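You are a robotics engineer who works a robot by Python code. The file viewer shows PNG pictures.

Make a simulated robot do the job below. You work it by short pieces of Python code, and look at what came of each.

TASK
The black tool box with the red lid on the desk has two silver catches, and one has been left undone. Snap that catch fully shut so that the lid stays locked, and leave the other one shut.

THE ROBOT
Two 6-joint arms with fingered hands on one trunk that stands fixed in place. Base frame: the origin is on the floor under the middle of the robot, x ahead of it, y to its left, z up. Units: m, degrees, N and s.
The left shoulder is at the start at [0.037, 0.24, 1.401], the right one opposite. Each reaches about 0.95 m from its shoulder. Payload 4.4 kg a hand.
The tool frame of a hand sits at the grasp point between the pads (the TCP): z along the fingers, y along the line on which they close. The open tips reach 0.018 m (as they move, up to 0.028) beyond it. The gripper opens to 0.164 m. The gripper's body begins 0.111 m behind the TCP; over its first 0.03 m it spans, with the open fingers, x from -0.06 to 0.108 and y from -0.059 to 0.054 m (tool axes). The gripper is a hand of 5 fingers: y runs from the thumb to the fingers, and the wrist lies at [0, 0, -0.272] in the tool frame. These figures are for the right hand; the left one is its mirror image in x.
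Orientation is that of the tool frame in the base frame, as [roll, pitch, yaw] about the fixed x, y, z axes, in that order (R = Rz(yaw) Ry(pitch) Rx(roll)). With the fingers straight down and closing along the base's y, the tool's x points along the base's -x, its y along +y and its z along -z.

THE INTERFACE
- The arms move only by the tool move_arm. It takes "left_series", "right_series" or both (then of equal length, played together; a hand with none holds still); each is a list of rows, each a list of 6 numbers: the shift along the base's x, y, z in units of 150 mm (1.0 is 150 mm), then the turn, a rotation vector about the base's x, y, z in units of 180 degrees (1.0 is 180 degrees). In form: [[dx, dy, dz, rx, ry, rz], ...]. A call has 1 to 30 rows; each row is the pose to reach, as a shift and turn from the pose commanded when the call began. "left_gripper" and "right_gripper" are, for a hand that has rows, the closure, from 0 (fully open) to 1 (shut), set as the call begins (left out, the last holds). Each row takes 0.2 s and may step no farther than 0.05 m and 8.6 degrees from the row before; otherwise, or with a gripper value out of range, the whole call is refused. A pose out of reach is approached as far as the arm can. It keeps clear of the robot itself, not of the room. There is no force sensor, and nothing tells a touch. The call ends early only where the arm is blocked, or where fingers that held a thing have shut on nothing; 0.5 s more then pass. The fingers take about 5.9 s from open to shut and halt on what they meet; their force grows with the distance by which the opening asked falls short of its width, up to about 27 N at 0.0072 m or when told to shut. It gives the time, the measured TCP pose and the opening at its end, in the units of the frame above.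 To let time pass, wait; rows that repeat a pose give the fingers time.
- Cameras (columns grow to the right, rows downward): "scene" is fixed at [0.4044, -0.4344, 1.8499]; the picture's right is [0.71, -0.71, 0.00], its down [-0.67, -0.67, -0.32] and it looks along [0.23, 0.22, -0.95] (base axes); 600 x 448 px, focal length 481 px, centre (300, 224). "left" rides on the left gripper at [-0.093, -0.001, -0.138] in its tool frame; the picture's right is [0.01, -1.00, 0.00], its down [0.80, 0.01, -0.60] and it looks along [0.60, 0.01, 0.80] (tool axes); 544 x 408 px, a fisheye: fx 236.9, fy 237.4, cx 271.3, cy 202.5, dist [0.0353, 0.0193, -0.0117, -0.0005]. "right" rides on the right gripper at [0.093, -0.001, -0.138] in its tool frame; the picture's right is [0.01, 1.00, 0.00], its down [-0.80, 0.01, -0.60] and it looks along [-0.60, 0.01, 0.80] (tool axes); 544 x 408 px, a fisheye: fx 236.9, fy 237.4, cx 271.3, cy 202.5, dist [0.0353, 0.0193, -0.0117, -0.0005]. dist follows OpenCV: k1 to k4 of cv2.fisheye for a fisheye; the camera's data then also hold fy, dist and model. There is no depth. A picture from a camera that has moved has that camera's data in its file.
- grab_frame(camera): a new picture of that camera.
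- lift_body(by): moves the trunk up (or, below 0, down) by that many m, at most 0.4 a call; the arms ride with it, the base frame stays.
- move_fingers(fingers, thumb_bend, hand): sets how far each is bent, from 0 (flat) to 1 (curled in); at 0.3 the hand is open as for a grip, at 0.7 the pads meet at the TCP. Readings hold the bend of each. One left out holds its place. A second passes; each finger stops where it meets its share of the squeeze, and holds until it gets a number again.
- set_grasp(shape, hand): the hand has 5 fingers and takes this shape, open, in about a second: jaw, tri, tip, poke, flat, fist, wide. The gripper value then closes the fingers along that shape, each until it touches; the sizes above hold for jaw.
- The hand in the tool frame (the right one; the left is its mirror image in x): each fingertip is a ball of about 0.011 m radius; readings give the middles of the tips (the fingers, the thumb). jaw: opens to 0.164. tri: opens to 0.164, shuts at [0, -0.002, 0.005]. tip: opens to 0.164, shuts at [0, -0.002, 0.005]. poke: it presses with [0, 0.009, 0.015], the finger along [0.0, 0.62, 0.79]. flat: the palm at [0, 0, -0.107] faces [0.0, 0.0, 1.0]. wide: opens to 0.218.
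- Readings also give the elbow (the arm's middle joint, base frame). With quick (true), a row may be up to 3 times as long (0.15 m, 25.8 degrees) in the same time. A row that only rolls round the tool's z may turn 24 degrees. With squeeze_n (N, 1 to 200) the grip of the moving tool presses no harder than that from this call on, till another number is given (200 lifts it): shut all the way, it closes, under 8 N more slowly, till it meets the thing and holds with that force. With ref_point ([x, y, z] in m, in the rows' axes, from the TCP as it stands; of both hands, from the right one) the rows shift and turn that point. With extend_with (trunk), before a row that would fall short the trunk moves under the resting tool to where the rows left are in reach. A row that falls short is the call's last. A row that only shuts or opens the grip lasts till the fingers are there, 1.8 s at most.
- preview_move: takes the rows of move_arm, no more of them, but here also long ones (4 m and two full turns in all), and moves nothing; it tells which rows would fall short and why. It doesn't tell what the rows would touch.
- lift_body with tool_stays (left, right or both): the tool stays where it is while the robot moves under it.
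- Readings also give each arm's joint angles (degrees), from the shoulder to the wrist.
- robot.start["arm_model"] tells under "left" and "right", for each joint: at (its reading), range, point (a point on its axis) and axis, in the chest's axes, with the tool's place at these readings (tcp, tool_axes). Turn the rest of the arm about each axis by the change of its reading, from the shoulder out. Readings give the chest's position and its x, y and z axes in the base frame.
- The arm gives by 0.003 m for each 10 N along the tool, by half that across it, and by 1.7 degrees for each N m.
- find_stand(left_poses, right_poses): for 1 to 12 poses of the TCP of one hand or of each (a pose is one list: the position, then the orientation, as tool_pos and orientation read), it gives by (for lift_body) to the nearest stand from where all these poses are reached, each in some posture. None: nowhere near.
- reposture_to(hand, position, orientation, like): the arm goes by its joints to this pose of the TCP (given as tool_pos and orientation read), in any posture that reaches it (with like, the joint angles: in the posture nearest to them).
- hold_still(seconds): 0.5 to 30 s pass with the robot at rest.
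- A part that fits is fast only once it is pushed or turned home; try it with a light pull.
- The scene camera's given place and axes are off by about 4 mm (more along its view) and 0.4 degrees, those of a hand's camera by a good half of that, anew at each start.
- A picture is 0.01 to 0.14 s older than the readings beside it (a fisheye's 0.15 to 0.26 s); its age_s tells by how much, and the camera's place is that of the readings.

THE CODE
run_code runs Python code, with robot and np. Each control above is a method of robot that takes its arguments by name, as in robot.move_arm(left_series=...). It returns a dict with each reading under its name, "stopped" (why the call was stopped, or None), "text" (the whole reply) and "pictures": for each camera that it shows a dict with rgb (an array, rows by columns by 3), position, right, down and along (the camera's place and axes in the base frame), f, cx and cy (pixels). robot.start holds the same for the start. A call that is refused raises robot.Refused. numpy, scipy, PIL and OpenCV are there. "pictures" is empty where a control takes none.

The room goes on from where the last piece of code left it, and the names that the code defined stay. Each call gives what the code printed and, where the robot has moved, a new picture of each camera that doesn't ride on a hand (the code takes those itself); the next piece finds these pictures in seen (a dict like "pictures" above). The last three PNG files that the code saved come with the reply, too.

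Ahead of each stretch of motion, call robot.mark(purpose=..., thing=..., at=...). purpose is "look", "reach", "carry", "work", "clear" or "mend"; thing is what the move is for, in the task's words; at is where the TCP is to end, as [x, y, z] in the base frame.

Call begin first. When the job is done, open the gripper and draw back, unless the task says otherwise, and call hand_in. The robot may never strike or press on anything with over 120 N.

Request:
begin()

```text
The code runs in /workdir/runs/start0.
time: 0.0
left_tool_pos: [0.6522, 0.2413, 1.0295]
left_orientation: [179.9, -0.1, 180.0]
left_gripper_width: 0.1639
left_shape: jaw
left_bend: [0.3, 0.3]
left_fingertips: [[-0.0436, 0.0928, 0.0059], [-0.0142, 0.0933, 0.006], [0.0142, 0.0926, 0.0062], [0.043, 0.0932, 0.0062], [-0.0002, -0.0966, 0.0028]]
left_joint angles: [52.0, 14.6, 0.0, 61.6, 16.9, -111.7, 98.6]
left_elbow: [0.3348, 0.2803, 1.2098]
right_tool_pos: [0.3118, -0.4431, 1.0776]
right_orientation: [179.9, -0.1, -180.0]
right_gripper_width: 0.1639
right_shape: jaw
right_bend: [0.3, 0.3]
right_fingertips: [[0.0428, 0.093, 0.0071], [0.0145, 0.0927, 0.0067], [-0.0147, 0.0932, 0.0074], [-0.0432, 0.0935, 0.0067], [-0.0005, -0.0962, 0.0029]]
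right_joint angles: [-16.6, 104.0, 0.0, 127.7, 91.4, -68.4, -55.5]
right_elbow: [0.0367, -0.5888, 1.4711]
trunk travel left (down, up): [-0.645, 0.097]
chest position: [0.0087, -0.0019, 1.3912]
chest axes: [[1.0, -0.0004, -0.0076], [0.0004, 1.0, 0.002], [0.0076, -0.002, 1.0]]
at 0 s; pictures: scene
```

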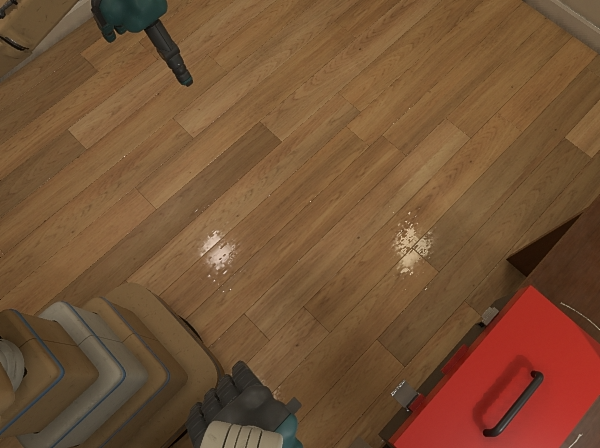

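```python
from PIL import Image
import cv2
print(robot.start.keys())
print(robot.start['arm_model'])
P={}
for c in ['scene','left','right']:
    r=robot.grab_frame(camera=c)
    p=r['pictures'][c]; P[c]=p
    print(c,{k:v for k,v in p.items() if k!='rgb'})
im=Image.fromarray(P['scene']['rgb'])
im.crop((340,230,600,448)).resize((1300,1090),Image.LANCZOS).save('s.png')
Image.fromarray(P['left']['rgb']).resize((1088,816),Image.LANCZOS).save('l.png')
Image.fromarray(P['right']['rgb']).resize((1088,816),Image.LANCZOS).save('r.png')
```

```text
dict_keys(['stopped', 'text', 'time', 'left_tool_pos', 'left_orientation', 'left_gripper_width', 'left_shape', 'left_bend', 'left_fingertips', 'left_joint angles', 'left_elbow', 'right_tool_pos', 'right_orientation', 'right_gripper_width', 'right_shape', 'right_bend', 'right_fingertips', 'right_joint angles', 'right_elbow', 'trunk travel left (down, up)', 'chest position', 'chest axes', 'pictures', 'arm_model'])
{'left': {'at': [52.02, 14.61, 0.0, 61.56, 16.87, -111.71, 98.64], 'range': [[-66.0, 170.0], [-23.0, 147.0], [0.0, 0.0], [2.0, 144.0], [-164.0, 164.0], [-115.0, 115.0], [-172.0, 172.0]], 'point': [[0.0121, 0.1732, 0.0008], [0.0289, 0.2428, 0.0086], [0.1127, 0.2574, -0.0547], [0.3273, 0.2843, -0.179], [0.4353, 0.277, -0.1664], [0.6381, 0.2463, -0.0817], [0.6388, 0.2462, -0.1367]], 'axis': [[0.0017, -0.9559, -0.2936], [0.6111, -0.2314, 0.757], [0.0, 0.0, 0.0], [-0.034, -0.9631, -0.267], [-0.914, 0.138, -0.3816], [-0.1498, -0.9887, 0.0012], [-0.0122, 0.0031, 0.9999]], 'slides': [False, False, False, False, False, False, False], 'tcp': [0.6414, 0.2455, -0.3537], 'tool_axes': [[-0.9999, -0.0005, -0.0122], [-0.0005, 1.0, -0.0031], [0.0122, -0.0031, -0.9999]]}, 'right': {'at': [-16.6, 103.99, 0.0, 127.74, 91.4, -68.39, -55.47], 'range':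 [[-66.0, 170.0], [-23.0, 147.0], [0.0, 0.0], [2.0, 144.0], [-164.0, 164.0], [-115.0, 115.0], [-172.0, 172.0]], 'point': [[0.0121, -0.1676, 0.0015], [0.0061, -0.2393, 0.0024], [0.0042, -0.3421, 0.0285], [0.0295, -0.5846, 0.0811], [0.1276, -0.5549, 0.0442], [0.2984, -0.4382, -0.0361], [0.299, -0.4383, -0.0911]], 'axis': [[-0.0017, -0.9547, 0.2974], [-0.9598, 0.085, 0.2673], [0.0, 0.0, 0.0], [0.28, 0.2313, 0.9317], [0.7696, 0.5261, -0.3619], [0.5668, -0.8238, 0.008], [0.0103, -0.0026, -0.9999]], 'slides': [False, False, False, False, False, False, False], 'tcp': [0.3012, -0.4389, -0.308], 'tool_axes': [[-0.9999, 0.0, -0.0103], [0.0, 1.0, -0.0026], [0.0103, -0.0026, -0.9999]]}}
scene {'position': array([ 0.4044, -0.4344,  1.8499]), 'right': array([ 0.7055, -0.7087,  0.    ]), 'down': array([-0.6718, -0.6687, -0.3185]), 'along': array([ 0.2257,  0.2247, -0.9479]), 'f': 480.8, 'cx': 300.0, 'cy': 224.0, 'age_s': 0.075}
left {'position': array([0.7455, 0.2401, 1.1677]), 'right': array([-1.120e-02, -9.999e-01, -4.000e-04]), 'down': array([-0.8004,  0.0087,  0.5994]), 'along': array([-0.5994,  0.0071, -0.8004]), 'f': 236.9, 'cx': 271.3, 'cy': 202.5, 'fy': 237.4, 'dist': array([ 0.0353,  0.0193, -0.0117, -0.0005]), 'model': 'fisheye', 'age_s': 0.205}
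right {'position': array([ 0.2207, -0.4433,  1.2163]), 'right': array([-1.190e-02,  9.999e-01, -4.000e-04]), 'down': array([0.8021, 0.0097, 0.597 ]), 'along': array([ 0.5971,  0.0068, -0.8021]), 'f': 236.9, 'cx': 271.3, 'cy': 202.5, 'fy': 237.4, 'dist': array([ 0.0353,  0.0193, -0.0117, -0.0005]), 'model': 'fisheye', 'age_s': 0.18}
at 0 s; pictures: s.png, l.png, r.png
```

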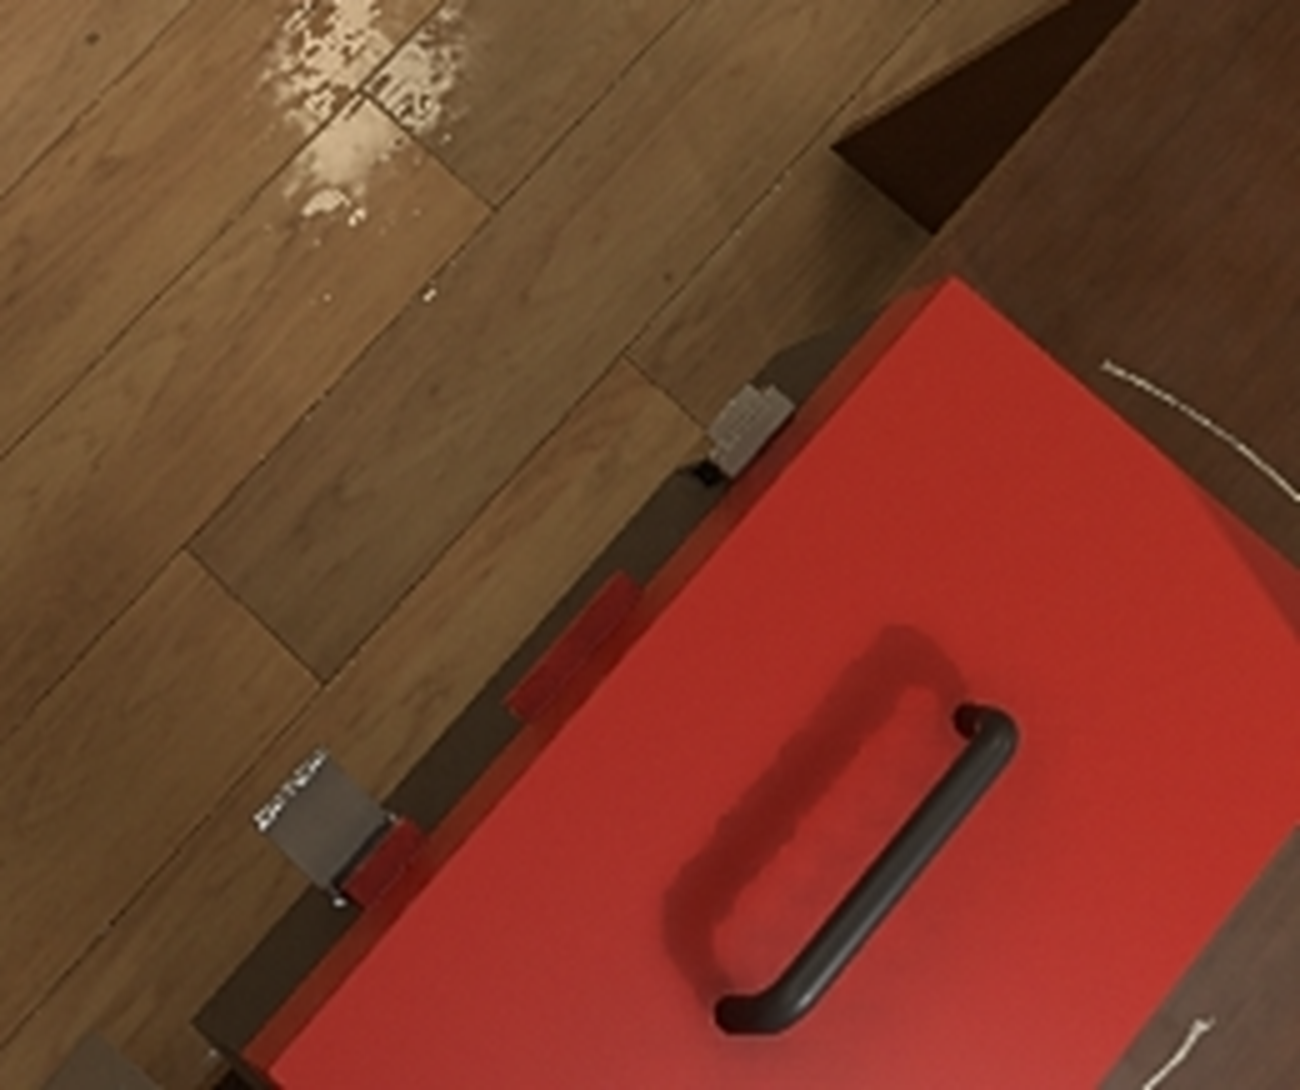

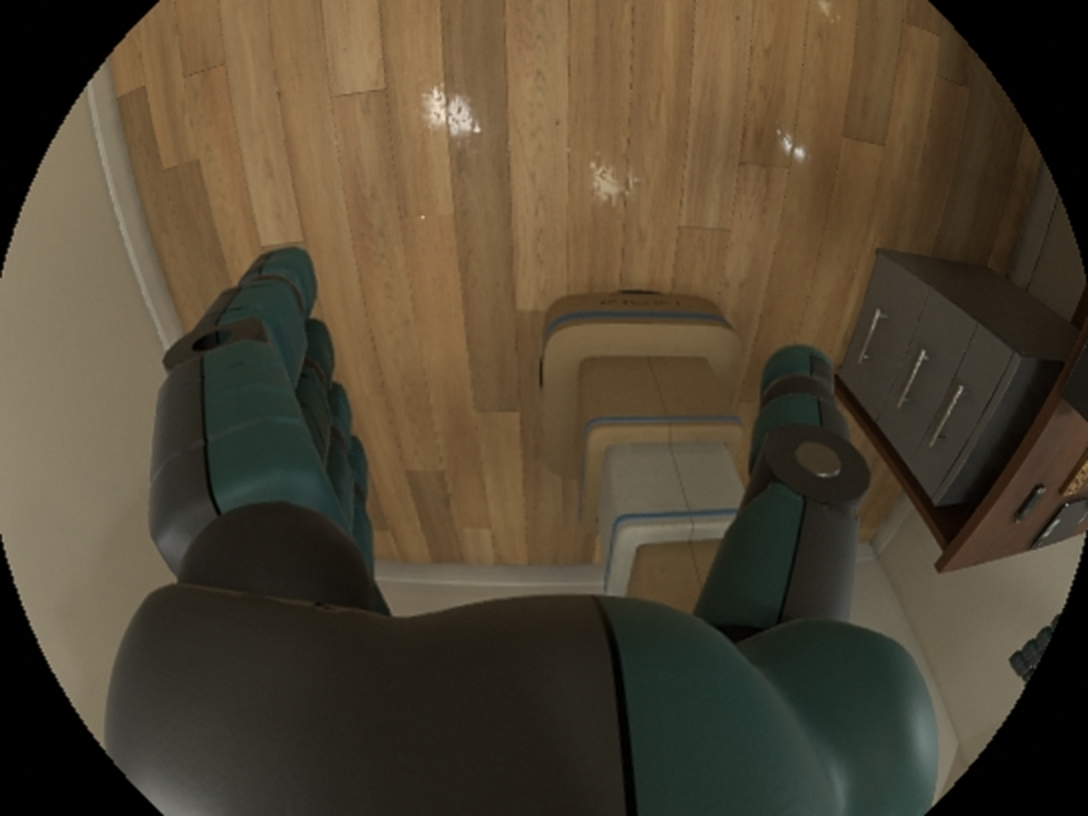

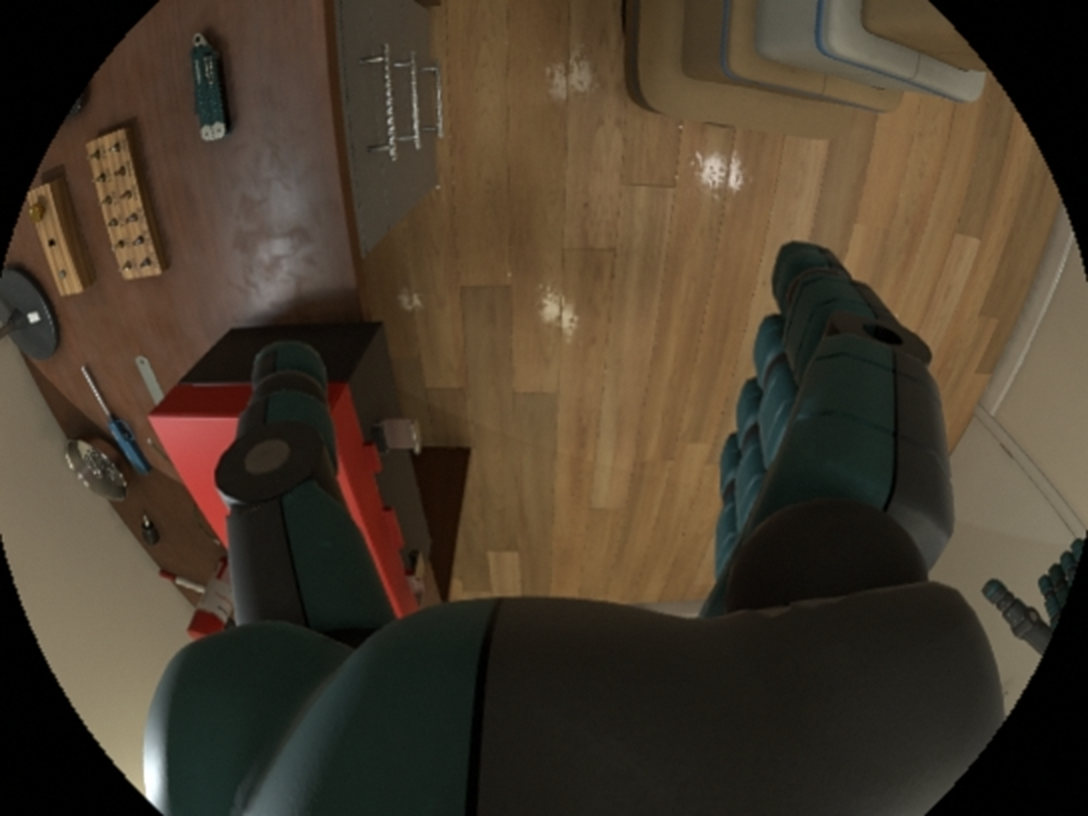

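```python
def ray(p,u,v):
    if p.get('model')=='fisheye':
        K=np.array([[p['f'],0,p['cx']],[0,p['fy'],p['cy']],[0,0,1.]])
        x=(u-p['cx'])/p['f']; y=(v-p['cy'])/p['fy']; td=np.hypot(x,y); k=p['dist']
        t=td
        for i in range(30):
            f=t*(1+k[0]*t**2+k[1]*t**4+k[2]*t**6+k[3]*t**8)-td
            df=1+3*k[0]*t**2+5*k[1]*t**4+7*k[2]*t**6+9*k[3]*t**8
            t-=f/df
        d=np.array([np.sin(t)*x/td,np.sin(t)*y/td,np.cos(t)])
    else:
        d=np.array([(u-p['cx'])/p['f'],(v-p['cy'])/p['f'],1]); d/=np.linalg.norm(d)
    w=d[0]*np.array(p['right'])+d[1]*np.array(p['down'])+d[2]*np.array(p['along'])
    return np.array(p['position']),w/np.linalg.norm(w)
def proj(p,X):
    d=np.array(X)-p['position']; x,y,z=d@p['right'],d@p['down'],d@p['along']
    if p.get('model')=='fisheye':
        r=np.hypot(x,y); t=np.arctan2(r,z); k=p['dist']
        td=t*(1+k[0]*t**2+k[1]*t**4+k[2]*t**6+k[3]*t**8)
        return np.array([p['cx']+p['f']*td*x/r,p['cy']+p['fy']*td*y/r])
    return np.array([p['cx']+p['f']*x/z,p['cy']+p['f']*y/z])
def tri(*rays):
    A=np.zeros((3,3));b=np.zeros(3)
    for o,d in rays:
        M=np.eye(3)-np.outer(d,d);A+=M;b+=M@o
    X=np.linalg.solve(A,b)
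    return X,[float(np.linalg.norm(np.cross(X-o,d))) for o,d in rays]
def atz(r,z): o,d=r; return o+d*(z-o[2])/d[2]
from PIL import ImageDraw
def zoom(p,box,s,name,gain=1.0,pts=None,step=10):
    a=p['rgb'].astype(float)/255
    a=(a**(1/gain)*255).astype(np.uint8)
    im=Image.fromarray(a).crop(box).resize(((box[2]-box[0])*s,(box[3]-box[1])*s),Image.BICUBIC)
    d=ImageDraw.Draw(im)
    for u in range((box[0]//step+1)*step,box[2],step):
        x=(u+.5-box[0])*s; d.line([x,0,x,8],fill='yellow'); d.text((x+2,8),str(u),fill='yellow')
    for v in range((box[1]//step+1)*step,box[3],step):
        y=(v+.5-box[1])*s; d.line([0,y,8,y],fill='yellow'); d.text((10,y-5),str(v),fill='yellow')
    for q in pts or []:
        u,v=proj(p,q) if len(q)==3 else q
        x=(u+.5-box[0])*s;y=(v+.5-box[1])*s
        d.ellipse([x-3,y-3,x+3,y+3],outline='cyan')
    im.save(name)
zoom(P['scene'],(370,360,450,448),12,'a.png',1.4)
zoom(P['scene'],(460,275,550,345),12,'b.png',1.4)
zoom(P['right'],(150,150,250,315),7,'c.png',1.6)
```

```text
at 0 s; pictures: a.png, b.png, c.png
```

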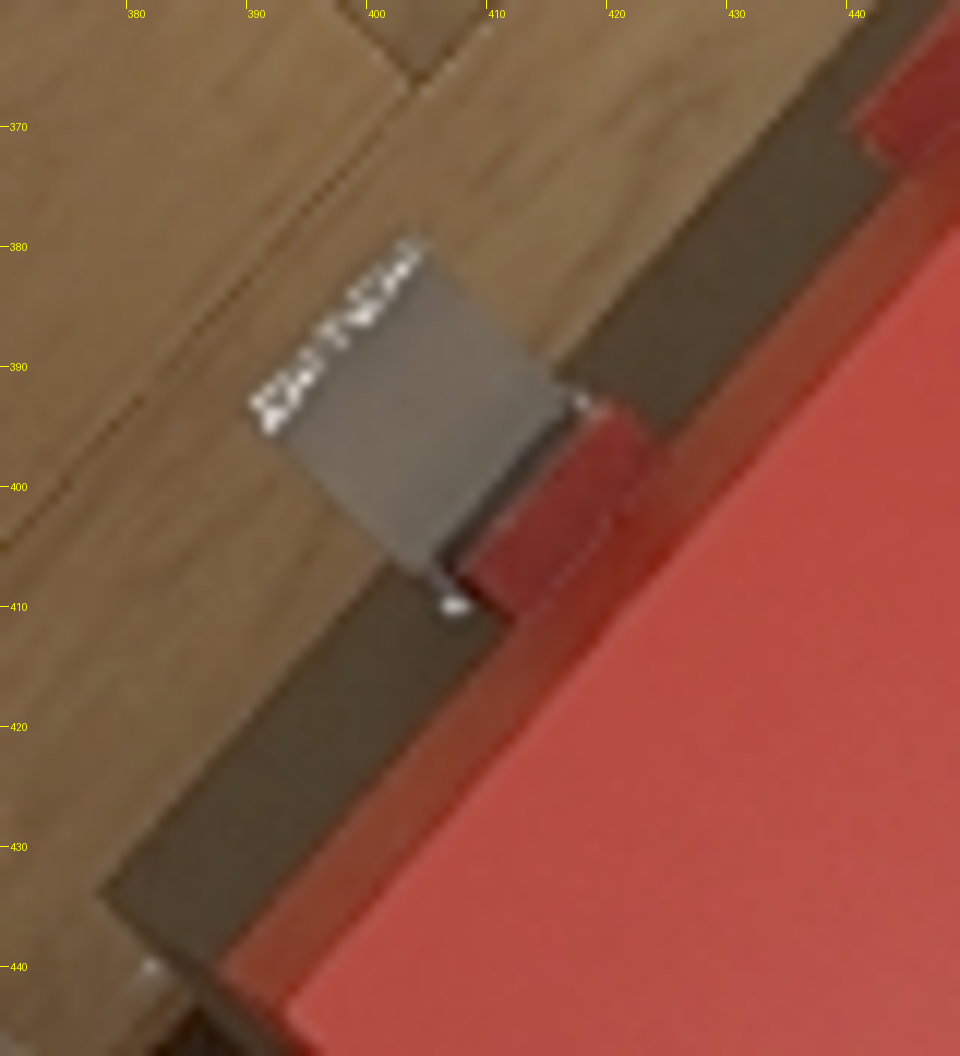

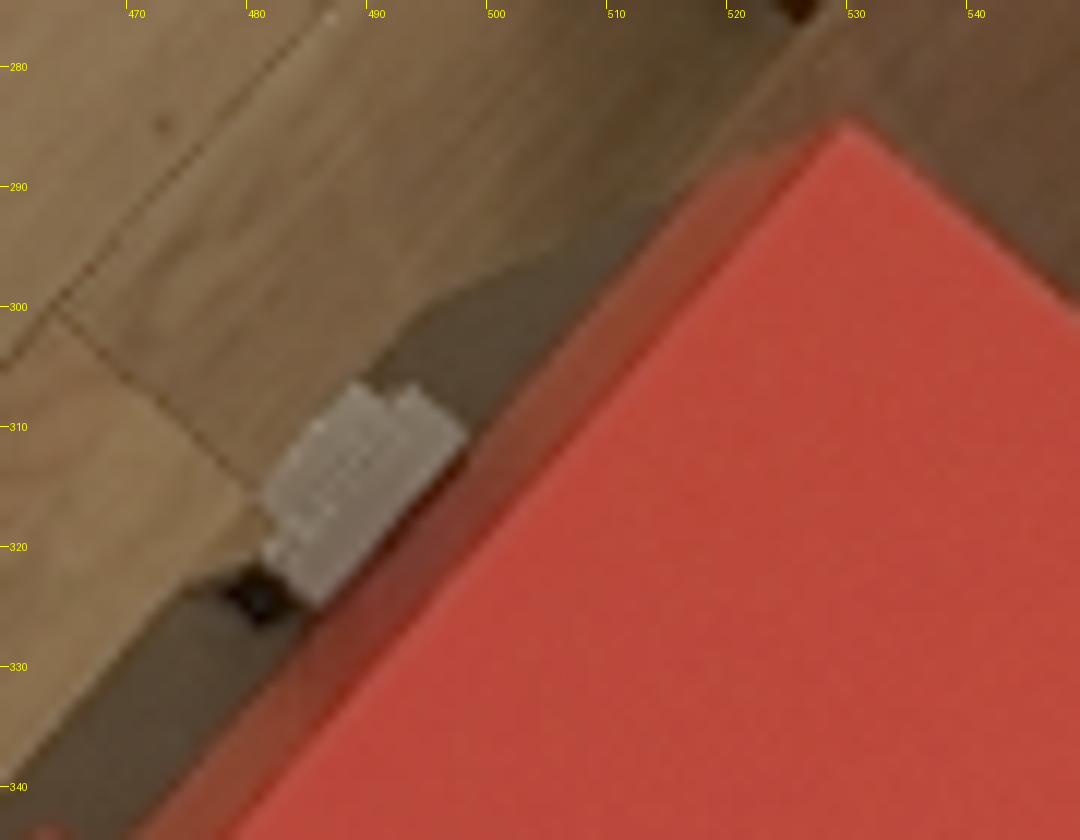

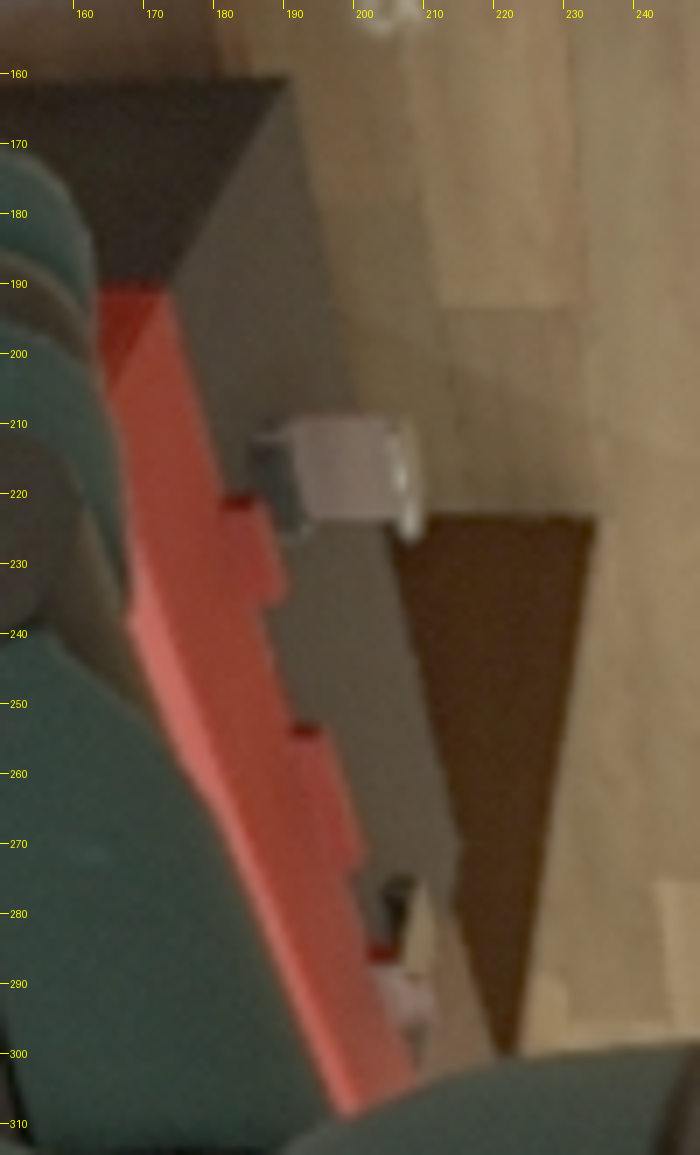

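```python
np.set_printoptions(precision=4,suppress=True)
S,Rr=P['scene'],P['right']
pairs={'box bottom near':((377.5,433.8),(190.7,160.3)),
'lid bottom near':((387.7,440.3),(173.7,190.5)),
'keeper near top front':((407.3,407),(186.5,222.3)),
'keeper far top front':((420.3,392.8),(190.5,235.5)),
'keeper near top back':((412.3,411),(181.3,222.5)),
'catch end near':((390.3,393.5),(208.5,209.5)),
'catch end far':((404,378.7),(210,226)),
'pin near':((407.3,409.8),(189,212)),
'pin far':((418,392.8),(193,225.5)),
'mid tab near front':((440.3,370),(196,254.8)),
'box bottom far':((494.5,300),(215.5,270)),
'shut top near back':((486,324.7),(203,287.5)),
'shut top near front':((481,321),(209,287.5)),
}
for k,(a,b) in pairs.items():
    print(k,*tri(ray(S,*a),ray(Rr,*b)))
```

```text
box bottom near [ 0.4502 -0.6189  0.7544] [0.0019457800576232996, 0.0019457800576232675]
lid bottom near [ 0.4508 -0.6186  0.8737] [0.0005287697358420202, 0.0005287697358422515]
keeper near top front [ 0.5195 -0.6051  0.8826] [0.0006815352011632318, 0.0006815352011634181]
keeper far top front [ 0.5564 -0.6057  0.8816] [4.769531301401196e-05, 4.7695313013997016e-05]
keeper near top back [ 0.5208 -0.6165  0.8823] [0.0007490141568100551, 0.0007490141568101034]
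catch end near [ 0.5203 -0.5708  0.84  ] [0.0009362802642485093, 0.0009362802642484732]
catch end far [ 0.5591 -0.5712  0.848 ] [0.0002915610109912435, 0.00029156101099133195]
pin near [ 0.5205 -0.6121  0.8486] [0.0017424991851304216, 0.0017424991851301027]
pin far [ 0.5582 -0.6086  0.8491] [0.0004236383038810477, 0.000423638303880814]
mid tab near front [ 0.6151 -0.6057  0.883 ] [6.721568658010601e-05, 6.721568657988255e-05]
box bottom far [ 0.8525 -0.6206  0.7449] [0.0005488744034216944, 0.000548874403421626]
shut top near back [ 0.7449 -0.6148  0.8847] [0.0001310757525744572, 0.0001310757525746179]
shut top near front [ 0.7445 -0.6012  0.8836] [0.0022590828842375785, 0.002259082884237629]
at 0 s; pictures: none, as the robot has not moved
```

```python
from scipy.spatial.transform import Rotation as Rot, Slerp
def Rof(o): return Rot.from_euler('xyz',o,degrees=True)
st=robot.start
p0=np.array(st['right_tool_pos']); R0=Rof(st['right_orientation'])
def rows_to(pa,Ra,pb,Rb,n):
    rv=(Rb*Ra.inv()).as_rotvec()
    return [list((pb-pa)*t/0.15)+list(rv*t/np.pi) for t in np.linspace(0,1,n+1)[1:]]
fdir=np.array([0,0.62,0.79])
for yaw,tilt in [(-90,55),(-120,50),(-135,50),(-150,50),(-179,45),(-179,52),(0,80)]:
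    Rb=Rot.from_euler('x',-tilt,degrees=True)*Rot.from_euler('z',yaw,degrees=True)*Rof([180,0,180])
    pb=np.array([0.539,-0.57,0.815])
    print(yaw,tilt,'f',Rb.apply(fdir),'wrist',pb+Rb.apply([0,0,-0.272]),'ang',np.degrees((Rb*R0.inv()).magnitude()))
    r=robot.preview_move(right_series=rows_to(p0,R0,pb,Rb,24))
    print(r['text'])
```

```text
-90 55 f [ 0.62   -0.6471 -0.4531] wrist [ 0.539  -0.3472  0.971 ] ang 102.39445596014615
every row is in reach
right fingertips at the last pose, as now bent (base frame): [[0.629, -0.552, 0.779], [0.629, -0.569, 0.803], [0.629, -0.585, 0.826], [0.629, -0.601, 0.85], [0.44, -0.574, 0.816]]
-120 50 f [ 0.5369 -0.8044 -0.2703] wrist [ 0.539  -0.3616  0.9898] ang 126.17228944357953
every row is in reach
right fingertips at the last pose, as now bent (base frame): [[0.638, -0.582, 0.821], [0.623, -0.598, 0.84], [0.609, -0.614, 0.859], [0.595, -0.63, 0.878], [0.453, -0.543, 0.779]]
-135 50 f [ 0.4384 -0.887  -0.172 ] wrist [ 0.539  -0.3616  0.9898] ang 139.47185430848447
every row is in reach
right fingertips at the last pose, as now bent (base frame): [[0.632, -0.599, 0.841], [0.611, -0.612, 0.857], [0.592, -0.625, 0.872], [0.571, -0.638, 0.888], [0.468, -0.53, 0.764]]
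-150 50 f [ 0.31   -0.9503 -0.0965] wrist [ 0.539  -0.3616  0.9898] ang 152.9206642671274
every row is in reach
right fingertips at the last pose, as now bent (base frame): [[0.619, -0.614, 0.859], [0.594, -0.624, 0.87], [0.57, -0.633, 0.881], [0.545, -0.642, 0.892], [0.488, -0.52, 0.752]]
-179 45 f [ 0.0108 -0.997  -0.1203] wrist [ 0.539  -0.3777  1.0073] ang 179.11464428482563
every row is in reach
right fingertips at the last pose, as now bent (base frame): [[0.58, -0.641, 0.879], [0.551, -0.641, 0.879], [0.523, -0.642, 0.879], [0.494, -0.642, 0.88], [0.534, -0.506, 0.748]]
-179 52 f [ 0.0108 -1.0042  0.0021] wrist [ 0.539  -0.3557  0.9825] ang 179.14534966025053
every row is in reach
right fingertips at the last pose, as now bent (base frame): [[0.58, -0.633, 0.887], [0.551, -0.634, 0.887], [0.523, -0.634, 0.887], [0.494, -0.634, 0.888], [0.534, -0.515, 0.74]]
0 80 f [ 0.     -0.6703 -0.7478] wrist [ 0.539  -0.3021  0.8622] ang 80.1000519079813
right hand would fall short: row 5, 6, 7, 8, 9, 10, 11, 12, 13, 14, 15, 16, 17, 18, 19, 20, 23, 24 (row 5: joint 5 at its end (1 is at the shoulder); short by 0.016 m and 4.0 degrees; the last pose is in reach with the trunk moved by -0.15 m; with extend_with the robot looks for a place from which the rows are in reach)
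right fingertips at the last pose, as now bent (base frame): [[0.493, -0.562, 0.726], [0.522, -0.562, 0.726], [0.55, -0.562, 0.726], [0.579, -0.562, 0.726], [0.536, -0.591, 0.912]]
at 0 s; pictures: scene
```

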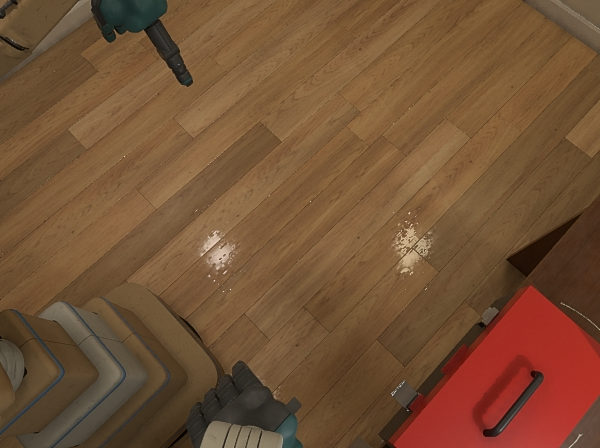

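```python
robot.mark(purpose='reach',thing='the undone silver catch of the tool box',at=[0.539,-0.53,0.815])
r=robot.set_grasp(shape='poke',hand='right')
print(r['text'])
p=robot.grab_frame(camera='right')['pictures']['right']; P['right2']=p
Image.fromarray(p['rgb']).resize((1088,816),Image.LANCZOS).save('r.png')
```

```text
time: 1.6
left_tool_pos: [0.6531, 0.2411, 1.0287]
left_orientation: [179.9, -0.1, 180.0]
left_gripper_width: 0.1639
left_shape: jaw
left_bend: [0.3, 0.3]
left_fingertips: [[-0.0436, 0.0928, 0.0059], [-0.0142, 0.0933, 0.006], [0.0142, 0.0926, 0.0062], [0.043, 0.0932, 0.0062], [-0.0002, -0.0966, 0.0028]]
left_joint angles: [52.0, 14.6, 0.0, 61.5, 16.8, -111.8, 98.6]
left_elbow: [0.3348, 0.2803, 1.2098]
right_tool_pos: [0.3117, -0.4429, 1.078]
right_orientation: [179.9, -0.2, -180.0]
right_gripper_width: 0.0002
right_shape: poke
right_bend: [0.73, 0.7]
right_fingertips: [[0.043, 0.0158, -0.0223], [0.0149, 0.0156, -0.023], [-0.0146, 0.0161, -0.0227], [-0.0432, 0.0159, -0.0231], [0.0005, 0.0041, -0.0001]]
right_joint angles: [-16.7, 104.3, 0.0, 127.7, 91.7, -68.2, -55.6]
right_elbow: [0.0396, -0.5874, 1.4721]
trunk travel left (down, up): [-0.645, 0.097]
chest position: [0.0087, -0.0019, 1.3912]
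chest axes: [[1.0, 0.0, -0.0076], [0.0, 1.0, 0.002], [0.0076, -0.002, 1.0]]
at 2 s; pictures: scene, r.png
```

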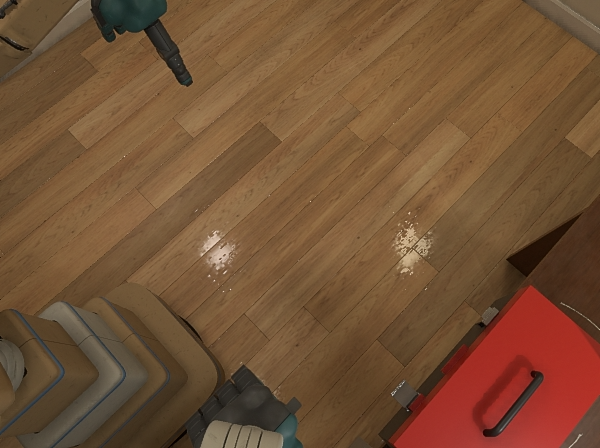

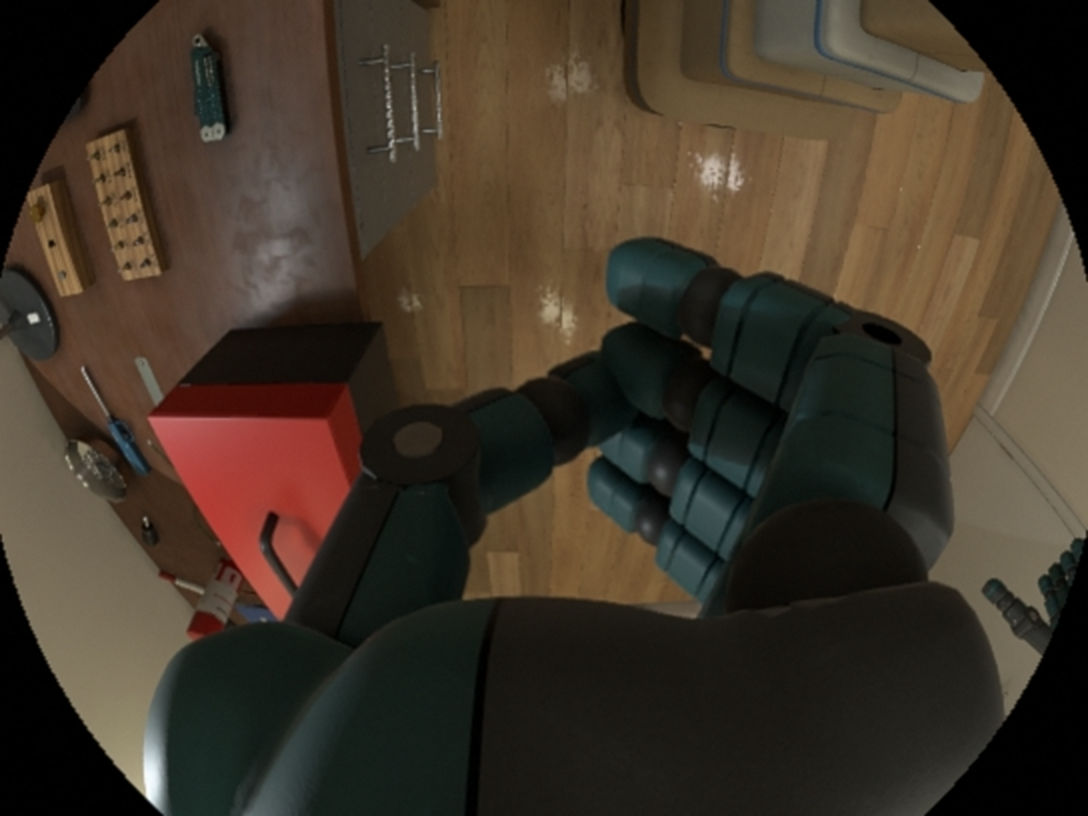

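```python
from scipy.optimize import least_squares
last=r
AM=robot.start['arm_model']['right']
CH=np.array(r['chest position']); CA=np.array(r['chest axes']).T
def fk(q,dz=0):
    Rm=np.eye(3); t=np.zeros(3); pts=[]
    for i in range(7):
        a=np.array(AM['axis'][i]); pt=np.array(AM['point'][i])
        pts.append(CH+[0,0,dz]+CA@(Rm@pt+t))
        if np.linalg.norm(a)<.5: continue
        Ri=Rot.from_rotvec(a/np.linalg.norm(a)*np.radians(q[i]-AM['at'][i])).as_matrix()
        t=t+Rm@(pt-Ri@pt); Rm=Rm@Ri
    return CH+[0,0,dz]+CA@(Rm@np.array(AM['tcp'])+t), Rot.from_matrix(CA@Rm@np.array(AM['tool_axes']).T),pts
def ik(p,R,q0,dz=0):
    idx=[0,1,3,4,5,6]
    def f(x):
        q=np.zeros(7); q[idx]=x; a,b,_=fk(q,dz)
        return np.r_[a-p,0.3*(b*R.inv()).as_rotvec()]
    s=least_squares(f,np.array(q0)[idx]); q=np.zeros(7); q[idx]=s.x
    return q,np.linalg.norm(s.fun)
q0=np.array(r['right_joint angles']); print(fk(q0)[0])
p0=np.array(r['right_tool_pos']); R0=Rof(r['right_orientation'])
# thumb outline in the tool frame
def intool(p,u,v,x):
    o,d=ray(p,u,v); o=R0.inv().apply(o-p0); d=R0.inv().apply(d)
    return o+d*(x-o[0])/d[0]
for uv in [(600,350),(560,366),(540,377),(490,391),(455,405),(400,407),(365,440),(555,415),(440,480),(612,395)]:
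    print(uv,intool(P['right2'],uv[0]/2,uv[1]/2,0))
for uv in [(608,275),(650,237),(710,260),(780,275),(860,310),(930,350),(952,480)]:
    print(uv,intool(P['right2'],uv[0]/2,uv[1]/2,0.043))
for tilt in (90,100,105):
    Rb=Rot.from_euler('x',-tilt,degrees=True)*Rof([180,0,180])
    e=list(Rb.as_euler('xyz',degrees=True))
    print(tilt,robot.find_stand(right_poses=[[0.539,-0.53,0.815]+e,[0.539,-0.585,0.815]+e,[0.539,-0.60,0.88]+e])['text'])
    for dz in (-0.15,-0.2,-0.25,-0.3):
        q=q0
        for t in np.linspace(0,1,11)[1:]:
            q,er=ik((p0+[0,0,dz])*(1-t)+t*np.array([0.539,-0.53,0.815]),Rot.from_euler('x',-tilt*t,degrees=True)*R0,q,dz)
        q2,e2=ik(np.array([0.539,-0.6,0.88]),Rb,q,dz)
        print('  ',dz,q.round(0),round(er,4),q2.round(0),round(e2,4))
```

```text
[ 0.3072 -0.4402  1.0805]
(600, 350) [0.     0.0227 0.0215]
(560, 366) [0.     0.0067 0.0093]
(540, 377) [ 0.     -0.0006  0.0019]
(490, 391) [ 0.     -0.0176 -0.007 ]
(455, 405) [ 0.     -0.0284 -0.0151]
(400, 407) [ 0.     -0.0469 -0.0164]
(365, 440) [ 0.     -0.0542 -0.0334]
(555, 415) [ 0.      0.0042 -0.0199]
(440, 480) [ 0.     -0.0277 -0.0492]
(612, 395) [ 0.      0.0238 -0.0087]
(608, 275) [ 0.043   0.0187 -0.0095]
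(650, 237) [0.043  0.0397 0.0322]
(710, 260) [0.043  0.0559 0.0095]
(780, 275) [0.043  0.0782 0.0003]
(860, 310) [ 0.043   0.0959 -0.0231]
(930, 350) [ 0.043   0.1073 -0.0455]
(952, 480) [ 0.043   0.0735 -0.094 ]
90 by: -0.4
   -0.15 [ 33.   7.   0.  36. -80. -92. -68.] 0.0 [ 27.  15.   0.  55. -75. -89. -82.] 0.0
   -0.2 [ 28.   8.   0.  54. -81. -93. -81.] 0.0 [ 26.  16.   0.  66. -74. -91. -91.] 0.0
   -0.25 [ 27.   8.   0.  65. -81. -94. -91.] 0.0 [  26.   18.    0.   74.  -72.  -93. -100.] 0.0
   -0.3 [ 27.   9.   0.  74. -81. -95. -99.] 0.0 [  27.   20.    0.   81.  -71.  -95. -107.] 0.0
100 by: -0.4
   -0.15 [ 43.   7.   0.  10. -86. -94. -52.] 0.0101 [ 59.  14.   0. -20. -84. -87. -39.] 0.0
   -0.2 [ 33.   8.   0.  37. -89. -95. -70.] 0.0 [ 27.  15.   0.  55. -84. -90. -83.] 0.0
   -0.25 [ 28.   8.   0.  54. -90. -95. -82.] 0.0 [ 26.  17.   0.  66. -83. -90. -92.] 0.0
   -0.3 [ 27.   9.   0.  66. -90. -94. -92.] 0.0 [  26.   18.    0.   74.  -82.  -91. -100.] 0.0
105 by: -0.4
   -0.15 [ 41.   7.   0.  10. -90. -96. -51.] 0.0223 [ 52.  14.   0.  -7. -88. -91. -44.] 0.0
   -0.2 [ 38.   8.   0.  23. -92. -98. -61.] 0.0 [ 29.  15.   0.  49. -89. -91. -77.] 0.0
   -0.25 [ 30.   8.   0.  47. -94. -96. -77.] 0.0 [ 26.  17.   0.  61. -88. -90. -88.] 0.0
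   -0.3 [ 27.   9.   0.  61. -95. -94. -88.] 0.0 [ 26.  18.   0.  71. -87. -90. -96.] 0.0
at 2 s; pictures: scene
```

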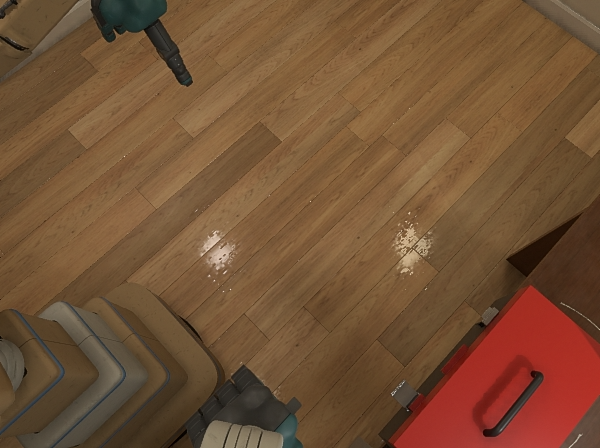

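```python
g=robot.grab_frame(camera='right'); p=g['pictures']['right']; P['right3']=p
print(g['text'])
tips=np.array(g.get('right_fingertips',last['right_fingertips']))
zoom(p,(130,80,500,340),3,'r.png',1.4,pts=[p0+R0.apply(t) for t in tips],step=20)
```

```text
taken
at 2 s; pictures: r.png
```

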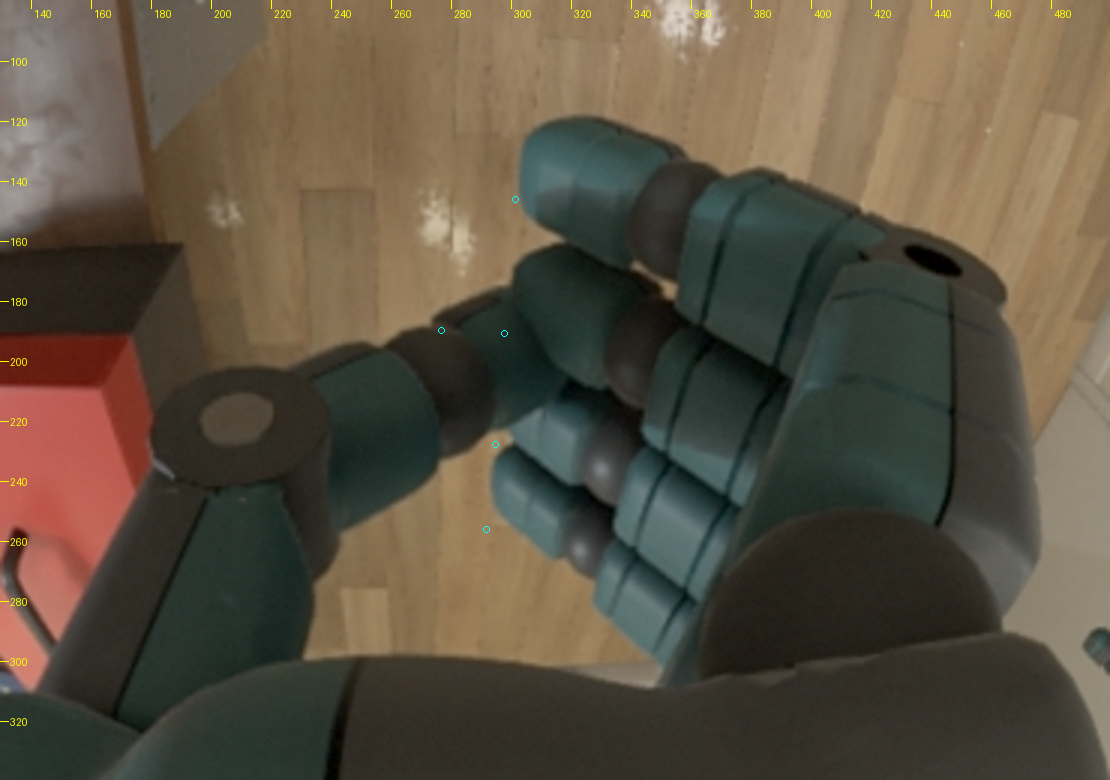

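```python
r=robot.hold_still(seconds=0.5); last=r
print({k:v for k,v in r.items() if k.startswith('right') or k=='time'})
p=robot.grab_frame(camera='right')['pictures']['right']; P['right3']=p
tips=np.array(r['right_fingertips'])
zoom(p,(130,80,500,340),3,'r.png',1.4,pts=[p0+R0.apply(t) for t in tips],step=20)
```

```text
{'time': 2.1, 'right_tool_pos': [0.3115, -0.4432, 1.0779], 'right_orientation': [179.9, -0.2, -180.0], 'right_gripper_width': 0.0002, 'right_shape': 'poke', 'right_bend': [0.76, 0.7], 'right_fingertips': [[0.043, 0.0104, -0.031], [0.0143, 0.011, -0.0312], [-0.0143, 0.0109, -0.0315], [-0.0429, 0.0103, -0.031], [0.0005, -0.0017, 0.0034]], 'right_joint angles': [-16.7, 104.2, 0.0, 127.7, 91.7, -68.3, -55.5], 'right_elbow': [0.0396, -0.5874, 1.4721]}
at 2 s; pictures: scene, r.png
```

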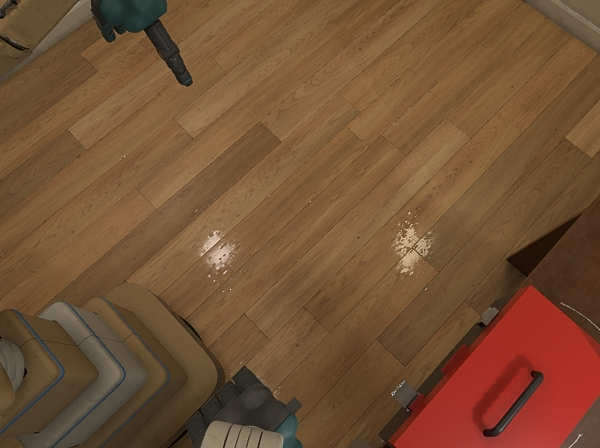

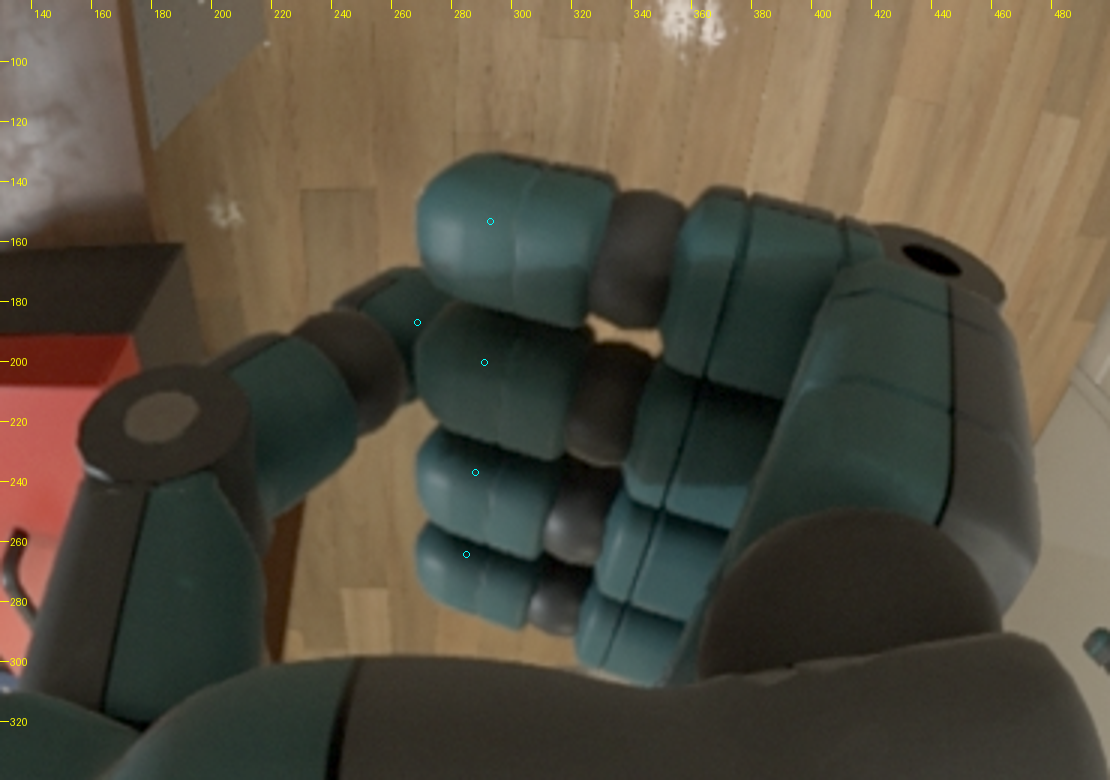

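```python
p0=np.array(r['right_tool_pos']); R0=Rof(r['right_orientation']); q0=np.array(r['right_joint angles'])
p=P['right3']
print('tip',tips[4]); print('dip',intool(p,243,204,0)); print('knuckle',intool(p,184,220,0.013),intool(p,184,220,0.016))
print('index dip',intool(p,342,166,0.043),'pip',intool(p,441,167,0.056))
dz=-0.25
for tilt in (100,105):
  q=q0
  for t in np.linspace(0,1,11)[1:]:
    pp=(p0+[0,0,dz])*(1-t)+t*np.array([0.539,-0.53,0.815])
    q,er=ik(pp,Rot.from_euler('x',-tilt*t,degrees=True)*R0,q,dz)
    print(round(t,1),q.round(0),round(er,4),fk(q,dz)[2][3],fk(q,dz)[2][5])
```

```text
tip [ 0.0005 -0.0017  0.0034]
dip [ 0.     -0.0179 -0.0165]
knuckle [ 0.013  -0.0457 -0.0481] [ 0.016  -0.044  -0.0515]
index dip [ 0.043   0.0325 -0.0438] pip [ 0.056   0.069  -0.0647]
0.1 [   3.   70.    0.  128.   67. -110.  -55.] 0.0 [ 0.063  -0.5729  1.022 ] [ 0.3352 -0.4051  1.0945]
0.2 [  10.   51.    0.  127.   42. -130.  -67.] 0.0 [ 0.106  -0.5139  0.9303] [ 0.3579 -0.368   1.081 ]
0.3 [  14.   36.    0.  124.    8. -137.  -88.] 0.0 [ 0.1351 -0.4442  0.8728] [ 0.3807 -0.3337  1.0597]
0.4 [  15.   24.    0.  119.  -22. -132. -107.] 0.0 [ 0.1485 -0.3796  0.8397] [ 0.4034 -0.3035  1.0313]
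0.5 [  16.   16.    0.  113.  -41. -122. -114.] 0.0 [ 0.1527 -0.3294  0.8231] [ 0.4262 -0.2786  0.9966]
0.6 [  16.   10.    0.  105.  -55. -111. -114.] 0.0 [ 0.1547 -0.2961  0.8165] [ 0.4489 -0.26    0.9565]
0.7 [  17.    7.    0.   96.  -65. -103. -109.] 0.0 [ 0.1597 -0.2779  0.8159] [ 0.4717 -0.2486  0.9123]
0.8 [  19.    6.    0.   85.  -74.  -98. -102.] 0.0 [ 0.1708 -0.2709  0.8198] [ 0.4944 -0.2449  0.8652]
0.9 [ 23.   7.   0.  72. -83. -95. -93.] 0.0 [ 0.1903 -0.271   0.829 ] [ 0.5172 -0.2494  0.8167]
1.0 [ 28.   8.   0.  54. -90. -95. -82.] 0.0 [ 0.222  -0.2738  0.8474] [ 0.5399 -0.2621  0.7682]
0.1 [   3.   69.    0.  128.   66. -111.  -55.] 0.0 [ 0.0644 -0.5711  1.0176] [ 0.3352 -0.4028  1.0941]
0.2 [  10.   50.    0.  127.   39. -131.  -68.] 0.0 [ 0.1082 -0.5079  0.9236] [ 0.3579 -0.3636  1.0794]
0.3 [  14.   34.    0.  124.    3. -137.  -92.] 0.0 [ 0.1359 -0.4338  0.8656] [ 0.3807 -0.3276  1.0561]
0.4 [  15.   22.    0.  119.  -27. -130. -109.] 0.0 [ 0.1469 -0.3668  0.8336] [ 0.4034 -0.2963  1.0251]
0.5 [  15.   13.    0.  112.  -46. -119. -115.] 0.0 [ 0.1489 -0.3168  0.8185] [ 0.4262 -0.2711  0.9873]
0.6 [  16.    8.    0.  104.  -59. -109. -114.] 0.0 [ 0.1501 -0.2857  0.8132] [ 0.4489 -0.2532  0.944 ]
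0.7 [  17.    6.    0.   94.  -69. -101. -108.] 0.0 [ 0.1557 -0.2706  0.8136] [ 0.4717 -0.2434  0.8965]
0.8 [  19.    6.    0.   82.  -79.  -96. -100.] 0.0 [ 0.1687 -0.2669  0.8186] [ 0.4944 -0.2423  0.8464]
0.9 [ 23.   7.   0.  68. -87. -94. -90.] 0.0 [ 0.1917 -0.2696  0.8296] [ 0.5172 -0.2502  0.7954]
1.0 [ 30.   8.   0.  47. -94. -96. -77.] 0.0 [ 0.2304 -0.2736  0.8528] [ 0.5399 -0.2672  0.7451]
at 2 s; pictures: none, as the robot has not moved
```

```python
dz=-0.22
PRE=np.array([0.539,-0.525,0.82])
def pose_at(t,k,b):
    pp=(p0+[0,0,dz])*(1-t)+t*PRE
    R=Rot.from_euler('x',-100*t**k,degrees=True)*R0
    R=Rot.from_euler('y',-b*np.sin(np.pi*t),degrees=True)*R
    return pp,R
for k in (1,1.5,2,2.5):
  for b in (0,10,20,30):
    q=q0; Q=[]
    for t in np.linspace(0,1,21)[1:]:
        q,er=ik(*pose_at(t,k,b),q,dz); Q.append(q)
    Q=np.array(Q); print(k,b,Q.min(0).round(0),Q.max(0).round(0),np.abs(np.diff(np.vstack([q0,Q]),axis=0)).max().round(0))
qe=Q[-1]
for t in np.linspace(0,1,11):
    a,b,_=fk(q0*(1-t)+qe*t,dz); print(a,b.apply([0,0,1]))
```

```text
1 0 [  -3.    5.    0.   47.  -90. -136. -113.] [ 30.  81.   0. 128.  77. -95. -54.] 28.0
1 10 [  -6.    5.    0.   47.  -90. -130. -106.] [ 30.  84.   0. 131.  78. -91. -53.] 23.0
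1 20 [  -8.    5.    0.   47.  -90. -123.  -98.] [ 30.  89.   0. 135.  78. -85. -51.] 17.0
1 30 [ -12.    4.    0.   47.  -90. -114.  -90.] [ 30.  94.   0. 139.  79. -78. -47.] 17.0
1.5 0 [  -7.    6.    0.   47.  -90. -132. -110.] [ 30.  87.   0. 125.  83. -87. -57.] 19.0
1.5 10 [ -10.    6.    0.   47.  -90. -125. -104.] [ 30.  92.   0. 127.  84. -80. -55.] 15.0
1.5 20 [ -14.    6.    0.   47.  -90. -116.  -97.] [ 30.  99.   0. 132.  86. -72. -50.] 15.0
1.5 30 [-123.  110.    0.   11.   23.  -93.  -54.] [-22. 207.   0. 134. 108. -35.  59.] 32.0
2 0 [  -8.    7.    0.   47.  -90. -130. -109.] [ 30.  89.   0. 125.  85. -85. -57.] 17.0
2 10 [ -11.    7.    0.   47.  -90. -123. -103.] [ 30.  94.   0. 126.  86. -78. -57.] 16.0
2 20 [ -18.    7.    0.   47.  -90. -115.  -98.] [ 30. 104.   0. 129.  88. -63. -51.] 16.0
2 30 [ -27.    7.    0.   47.  -90. -106.  -92.] [ 30. 110.   0. 134.  91. -47. -34.] 16.0
2.5 0 [  -8.    7.    0.   47.  -90. -128. -108.] [ 30.  89.   0. 125.  85. -84. -58.] 19.0
2.5 10 [ -11.    7.    0.   47.  -90. -121. -103.] [ 30.  94.   0. 126.  87. -77. -57.] 19.0
2.5 20 [-123.  102.    0.   11.   44.  -93.  -56.] [-17. 206.   0. 126. 110. -21.  25.] 40.0
2.5 30 [ -30.    7.    0.   47.  -90. -107.  -94.] [ 30. 110.   0. 132.  91. -42. -27.] 22.0
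[ 0.3068 -0.4401  0.8602] [-0.0006  0.0006 -1.    ]
[ 0.3878 -0.524   0.8628] [ 0.2168 -0.1629 -0.9625]
[ 0.4412 -0.6099  0.869 ] [ 0.3426 -0.3468 -0.8731]
[ 0.4665 -0.6876  0.8687] [ 0.3663 -0.5296 -0.7651]
[ 0.4701 -0.7466  0.8572] [ 0.3032 -0.6887 -0.6585]
[ 0.4623 -0.7792  0.8365] [ 0.1857 -0.8099 -0.5564]
[ 0.454  -0.7819  0.8129] [ 0.0531 -0.892  -0.4489]
[ 0.4542 -0.7555  0.7945] [-0.0566 -0.9444 -0.3239]
[ 0.4686 -0.7026  0.7877] [-0.1124 -0.978  -0.1757]
[ 0.4983 -0.6257  0.796 ] [-0.0954 -0.9954 -0.0072]
[ 0.539 -0.525  0.82 ] [-0.0035 -0.9851  0.1719]
at 2 s; pictures: none, as the robot has not moved
```

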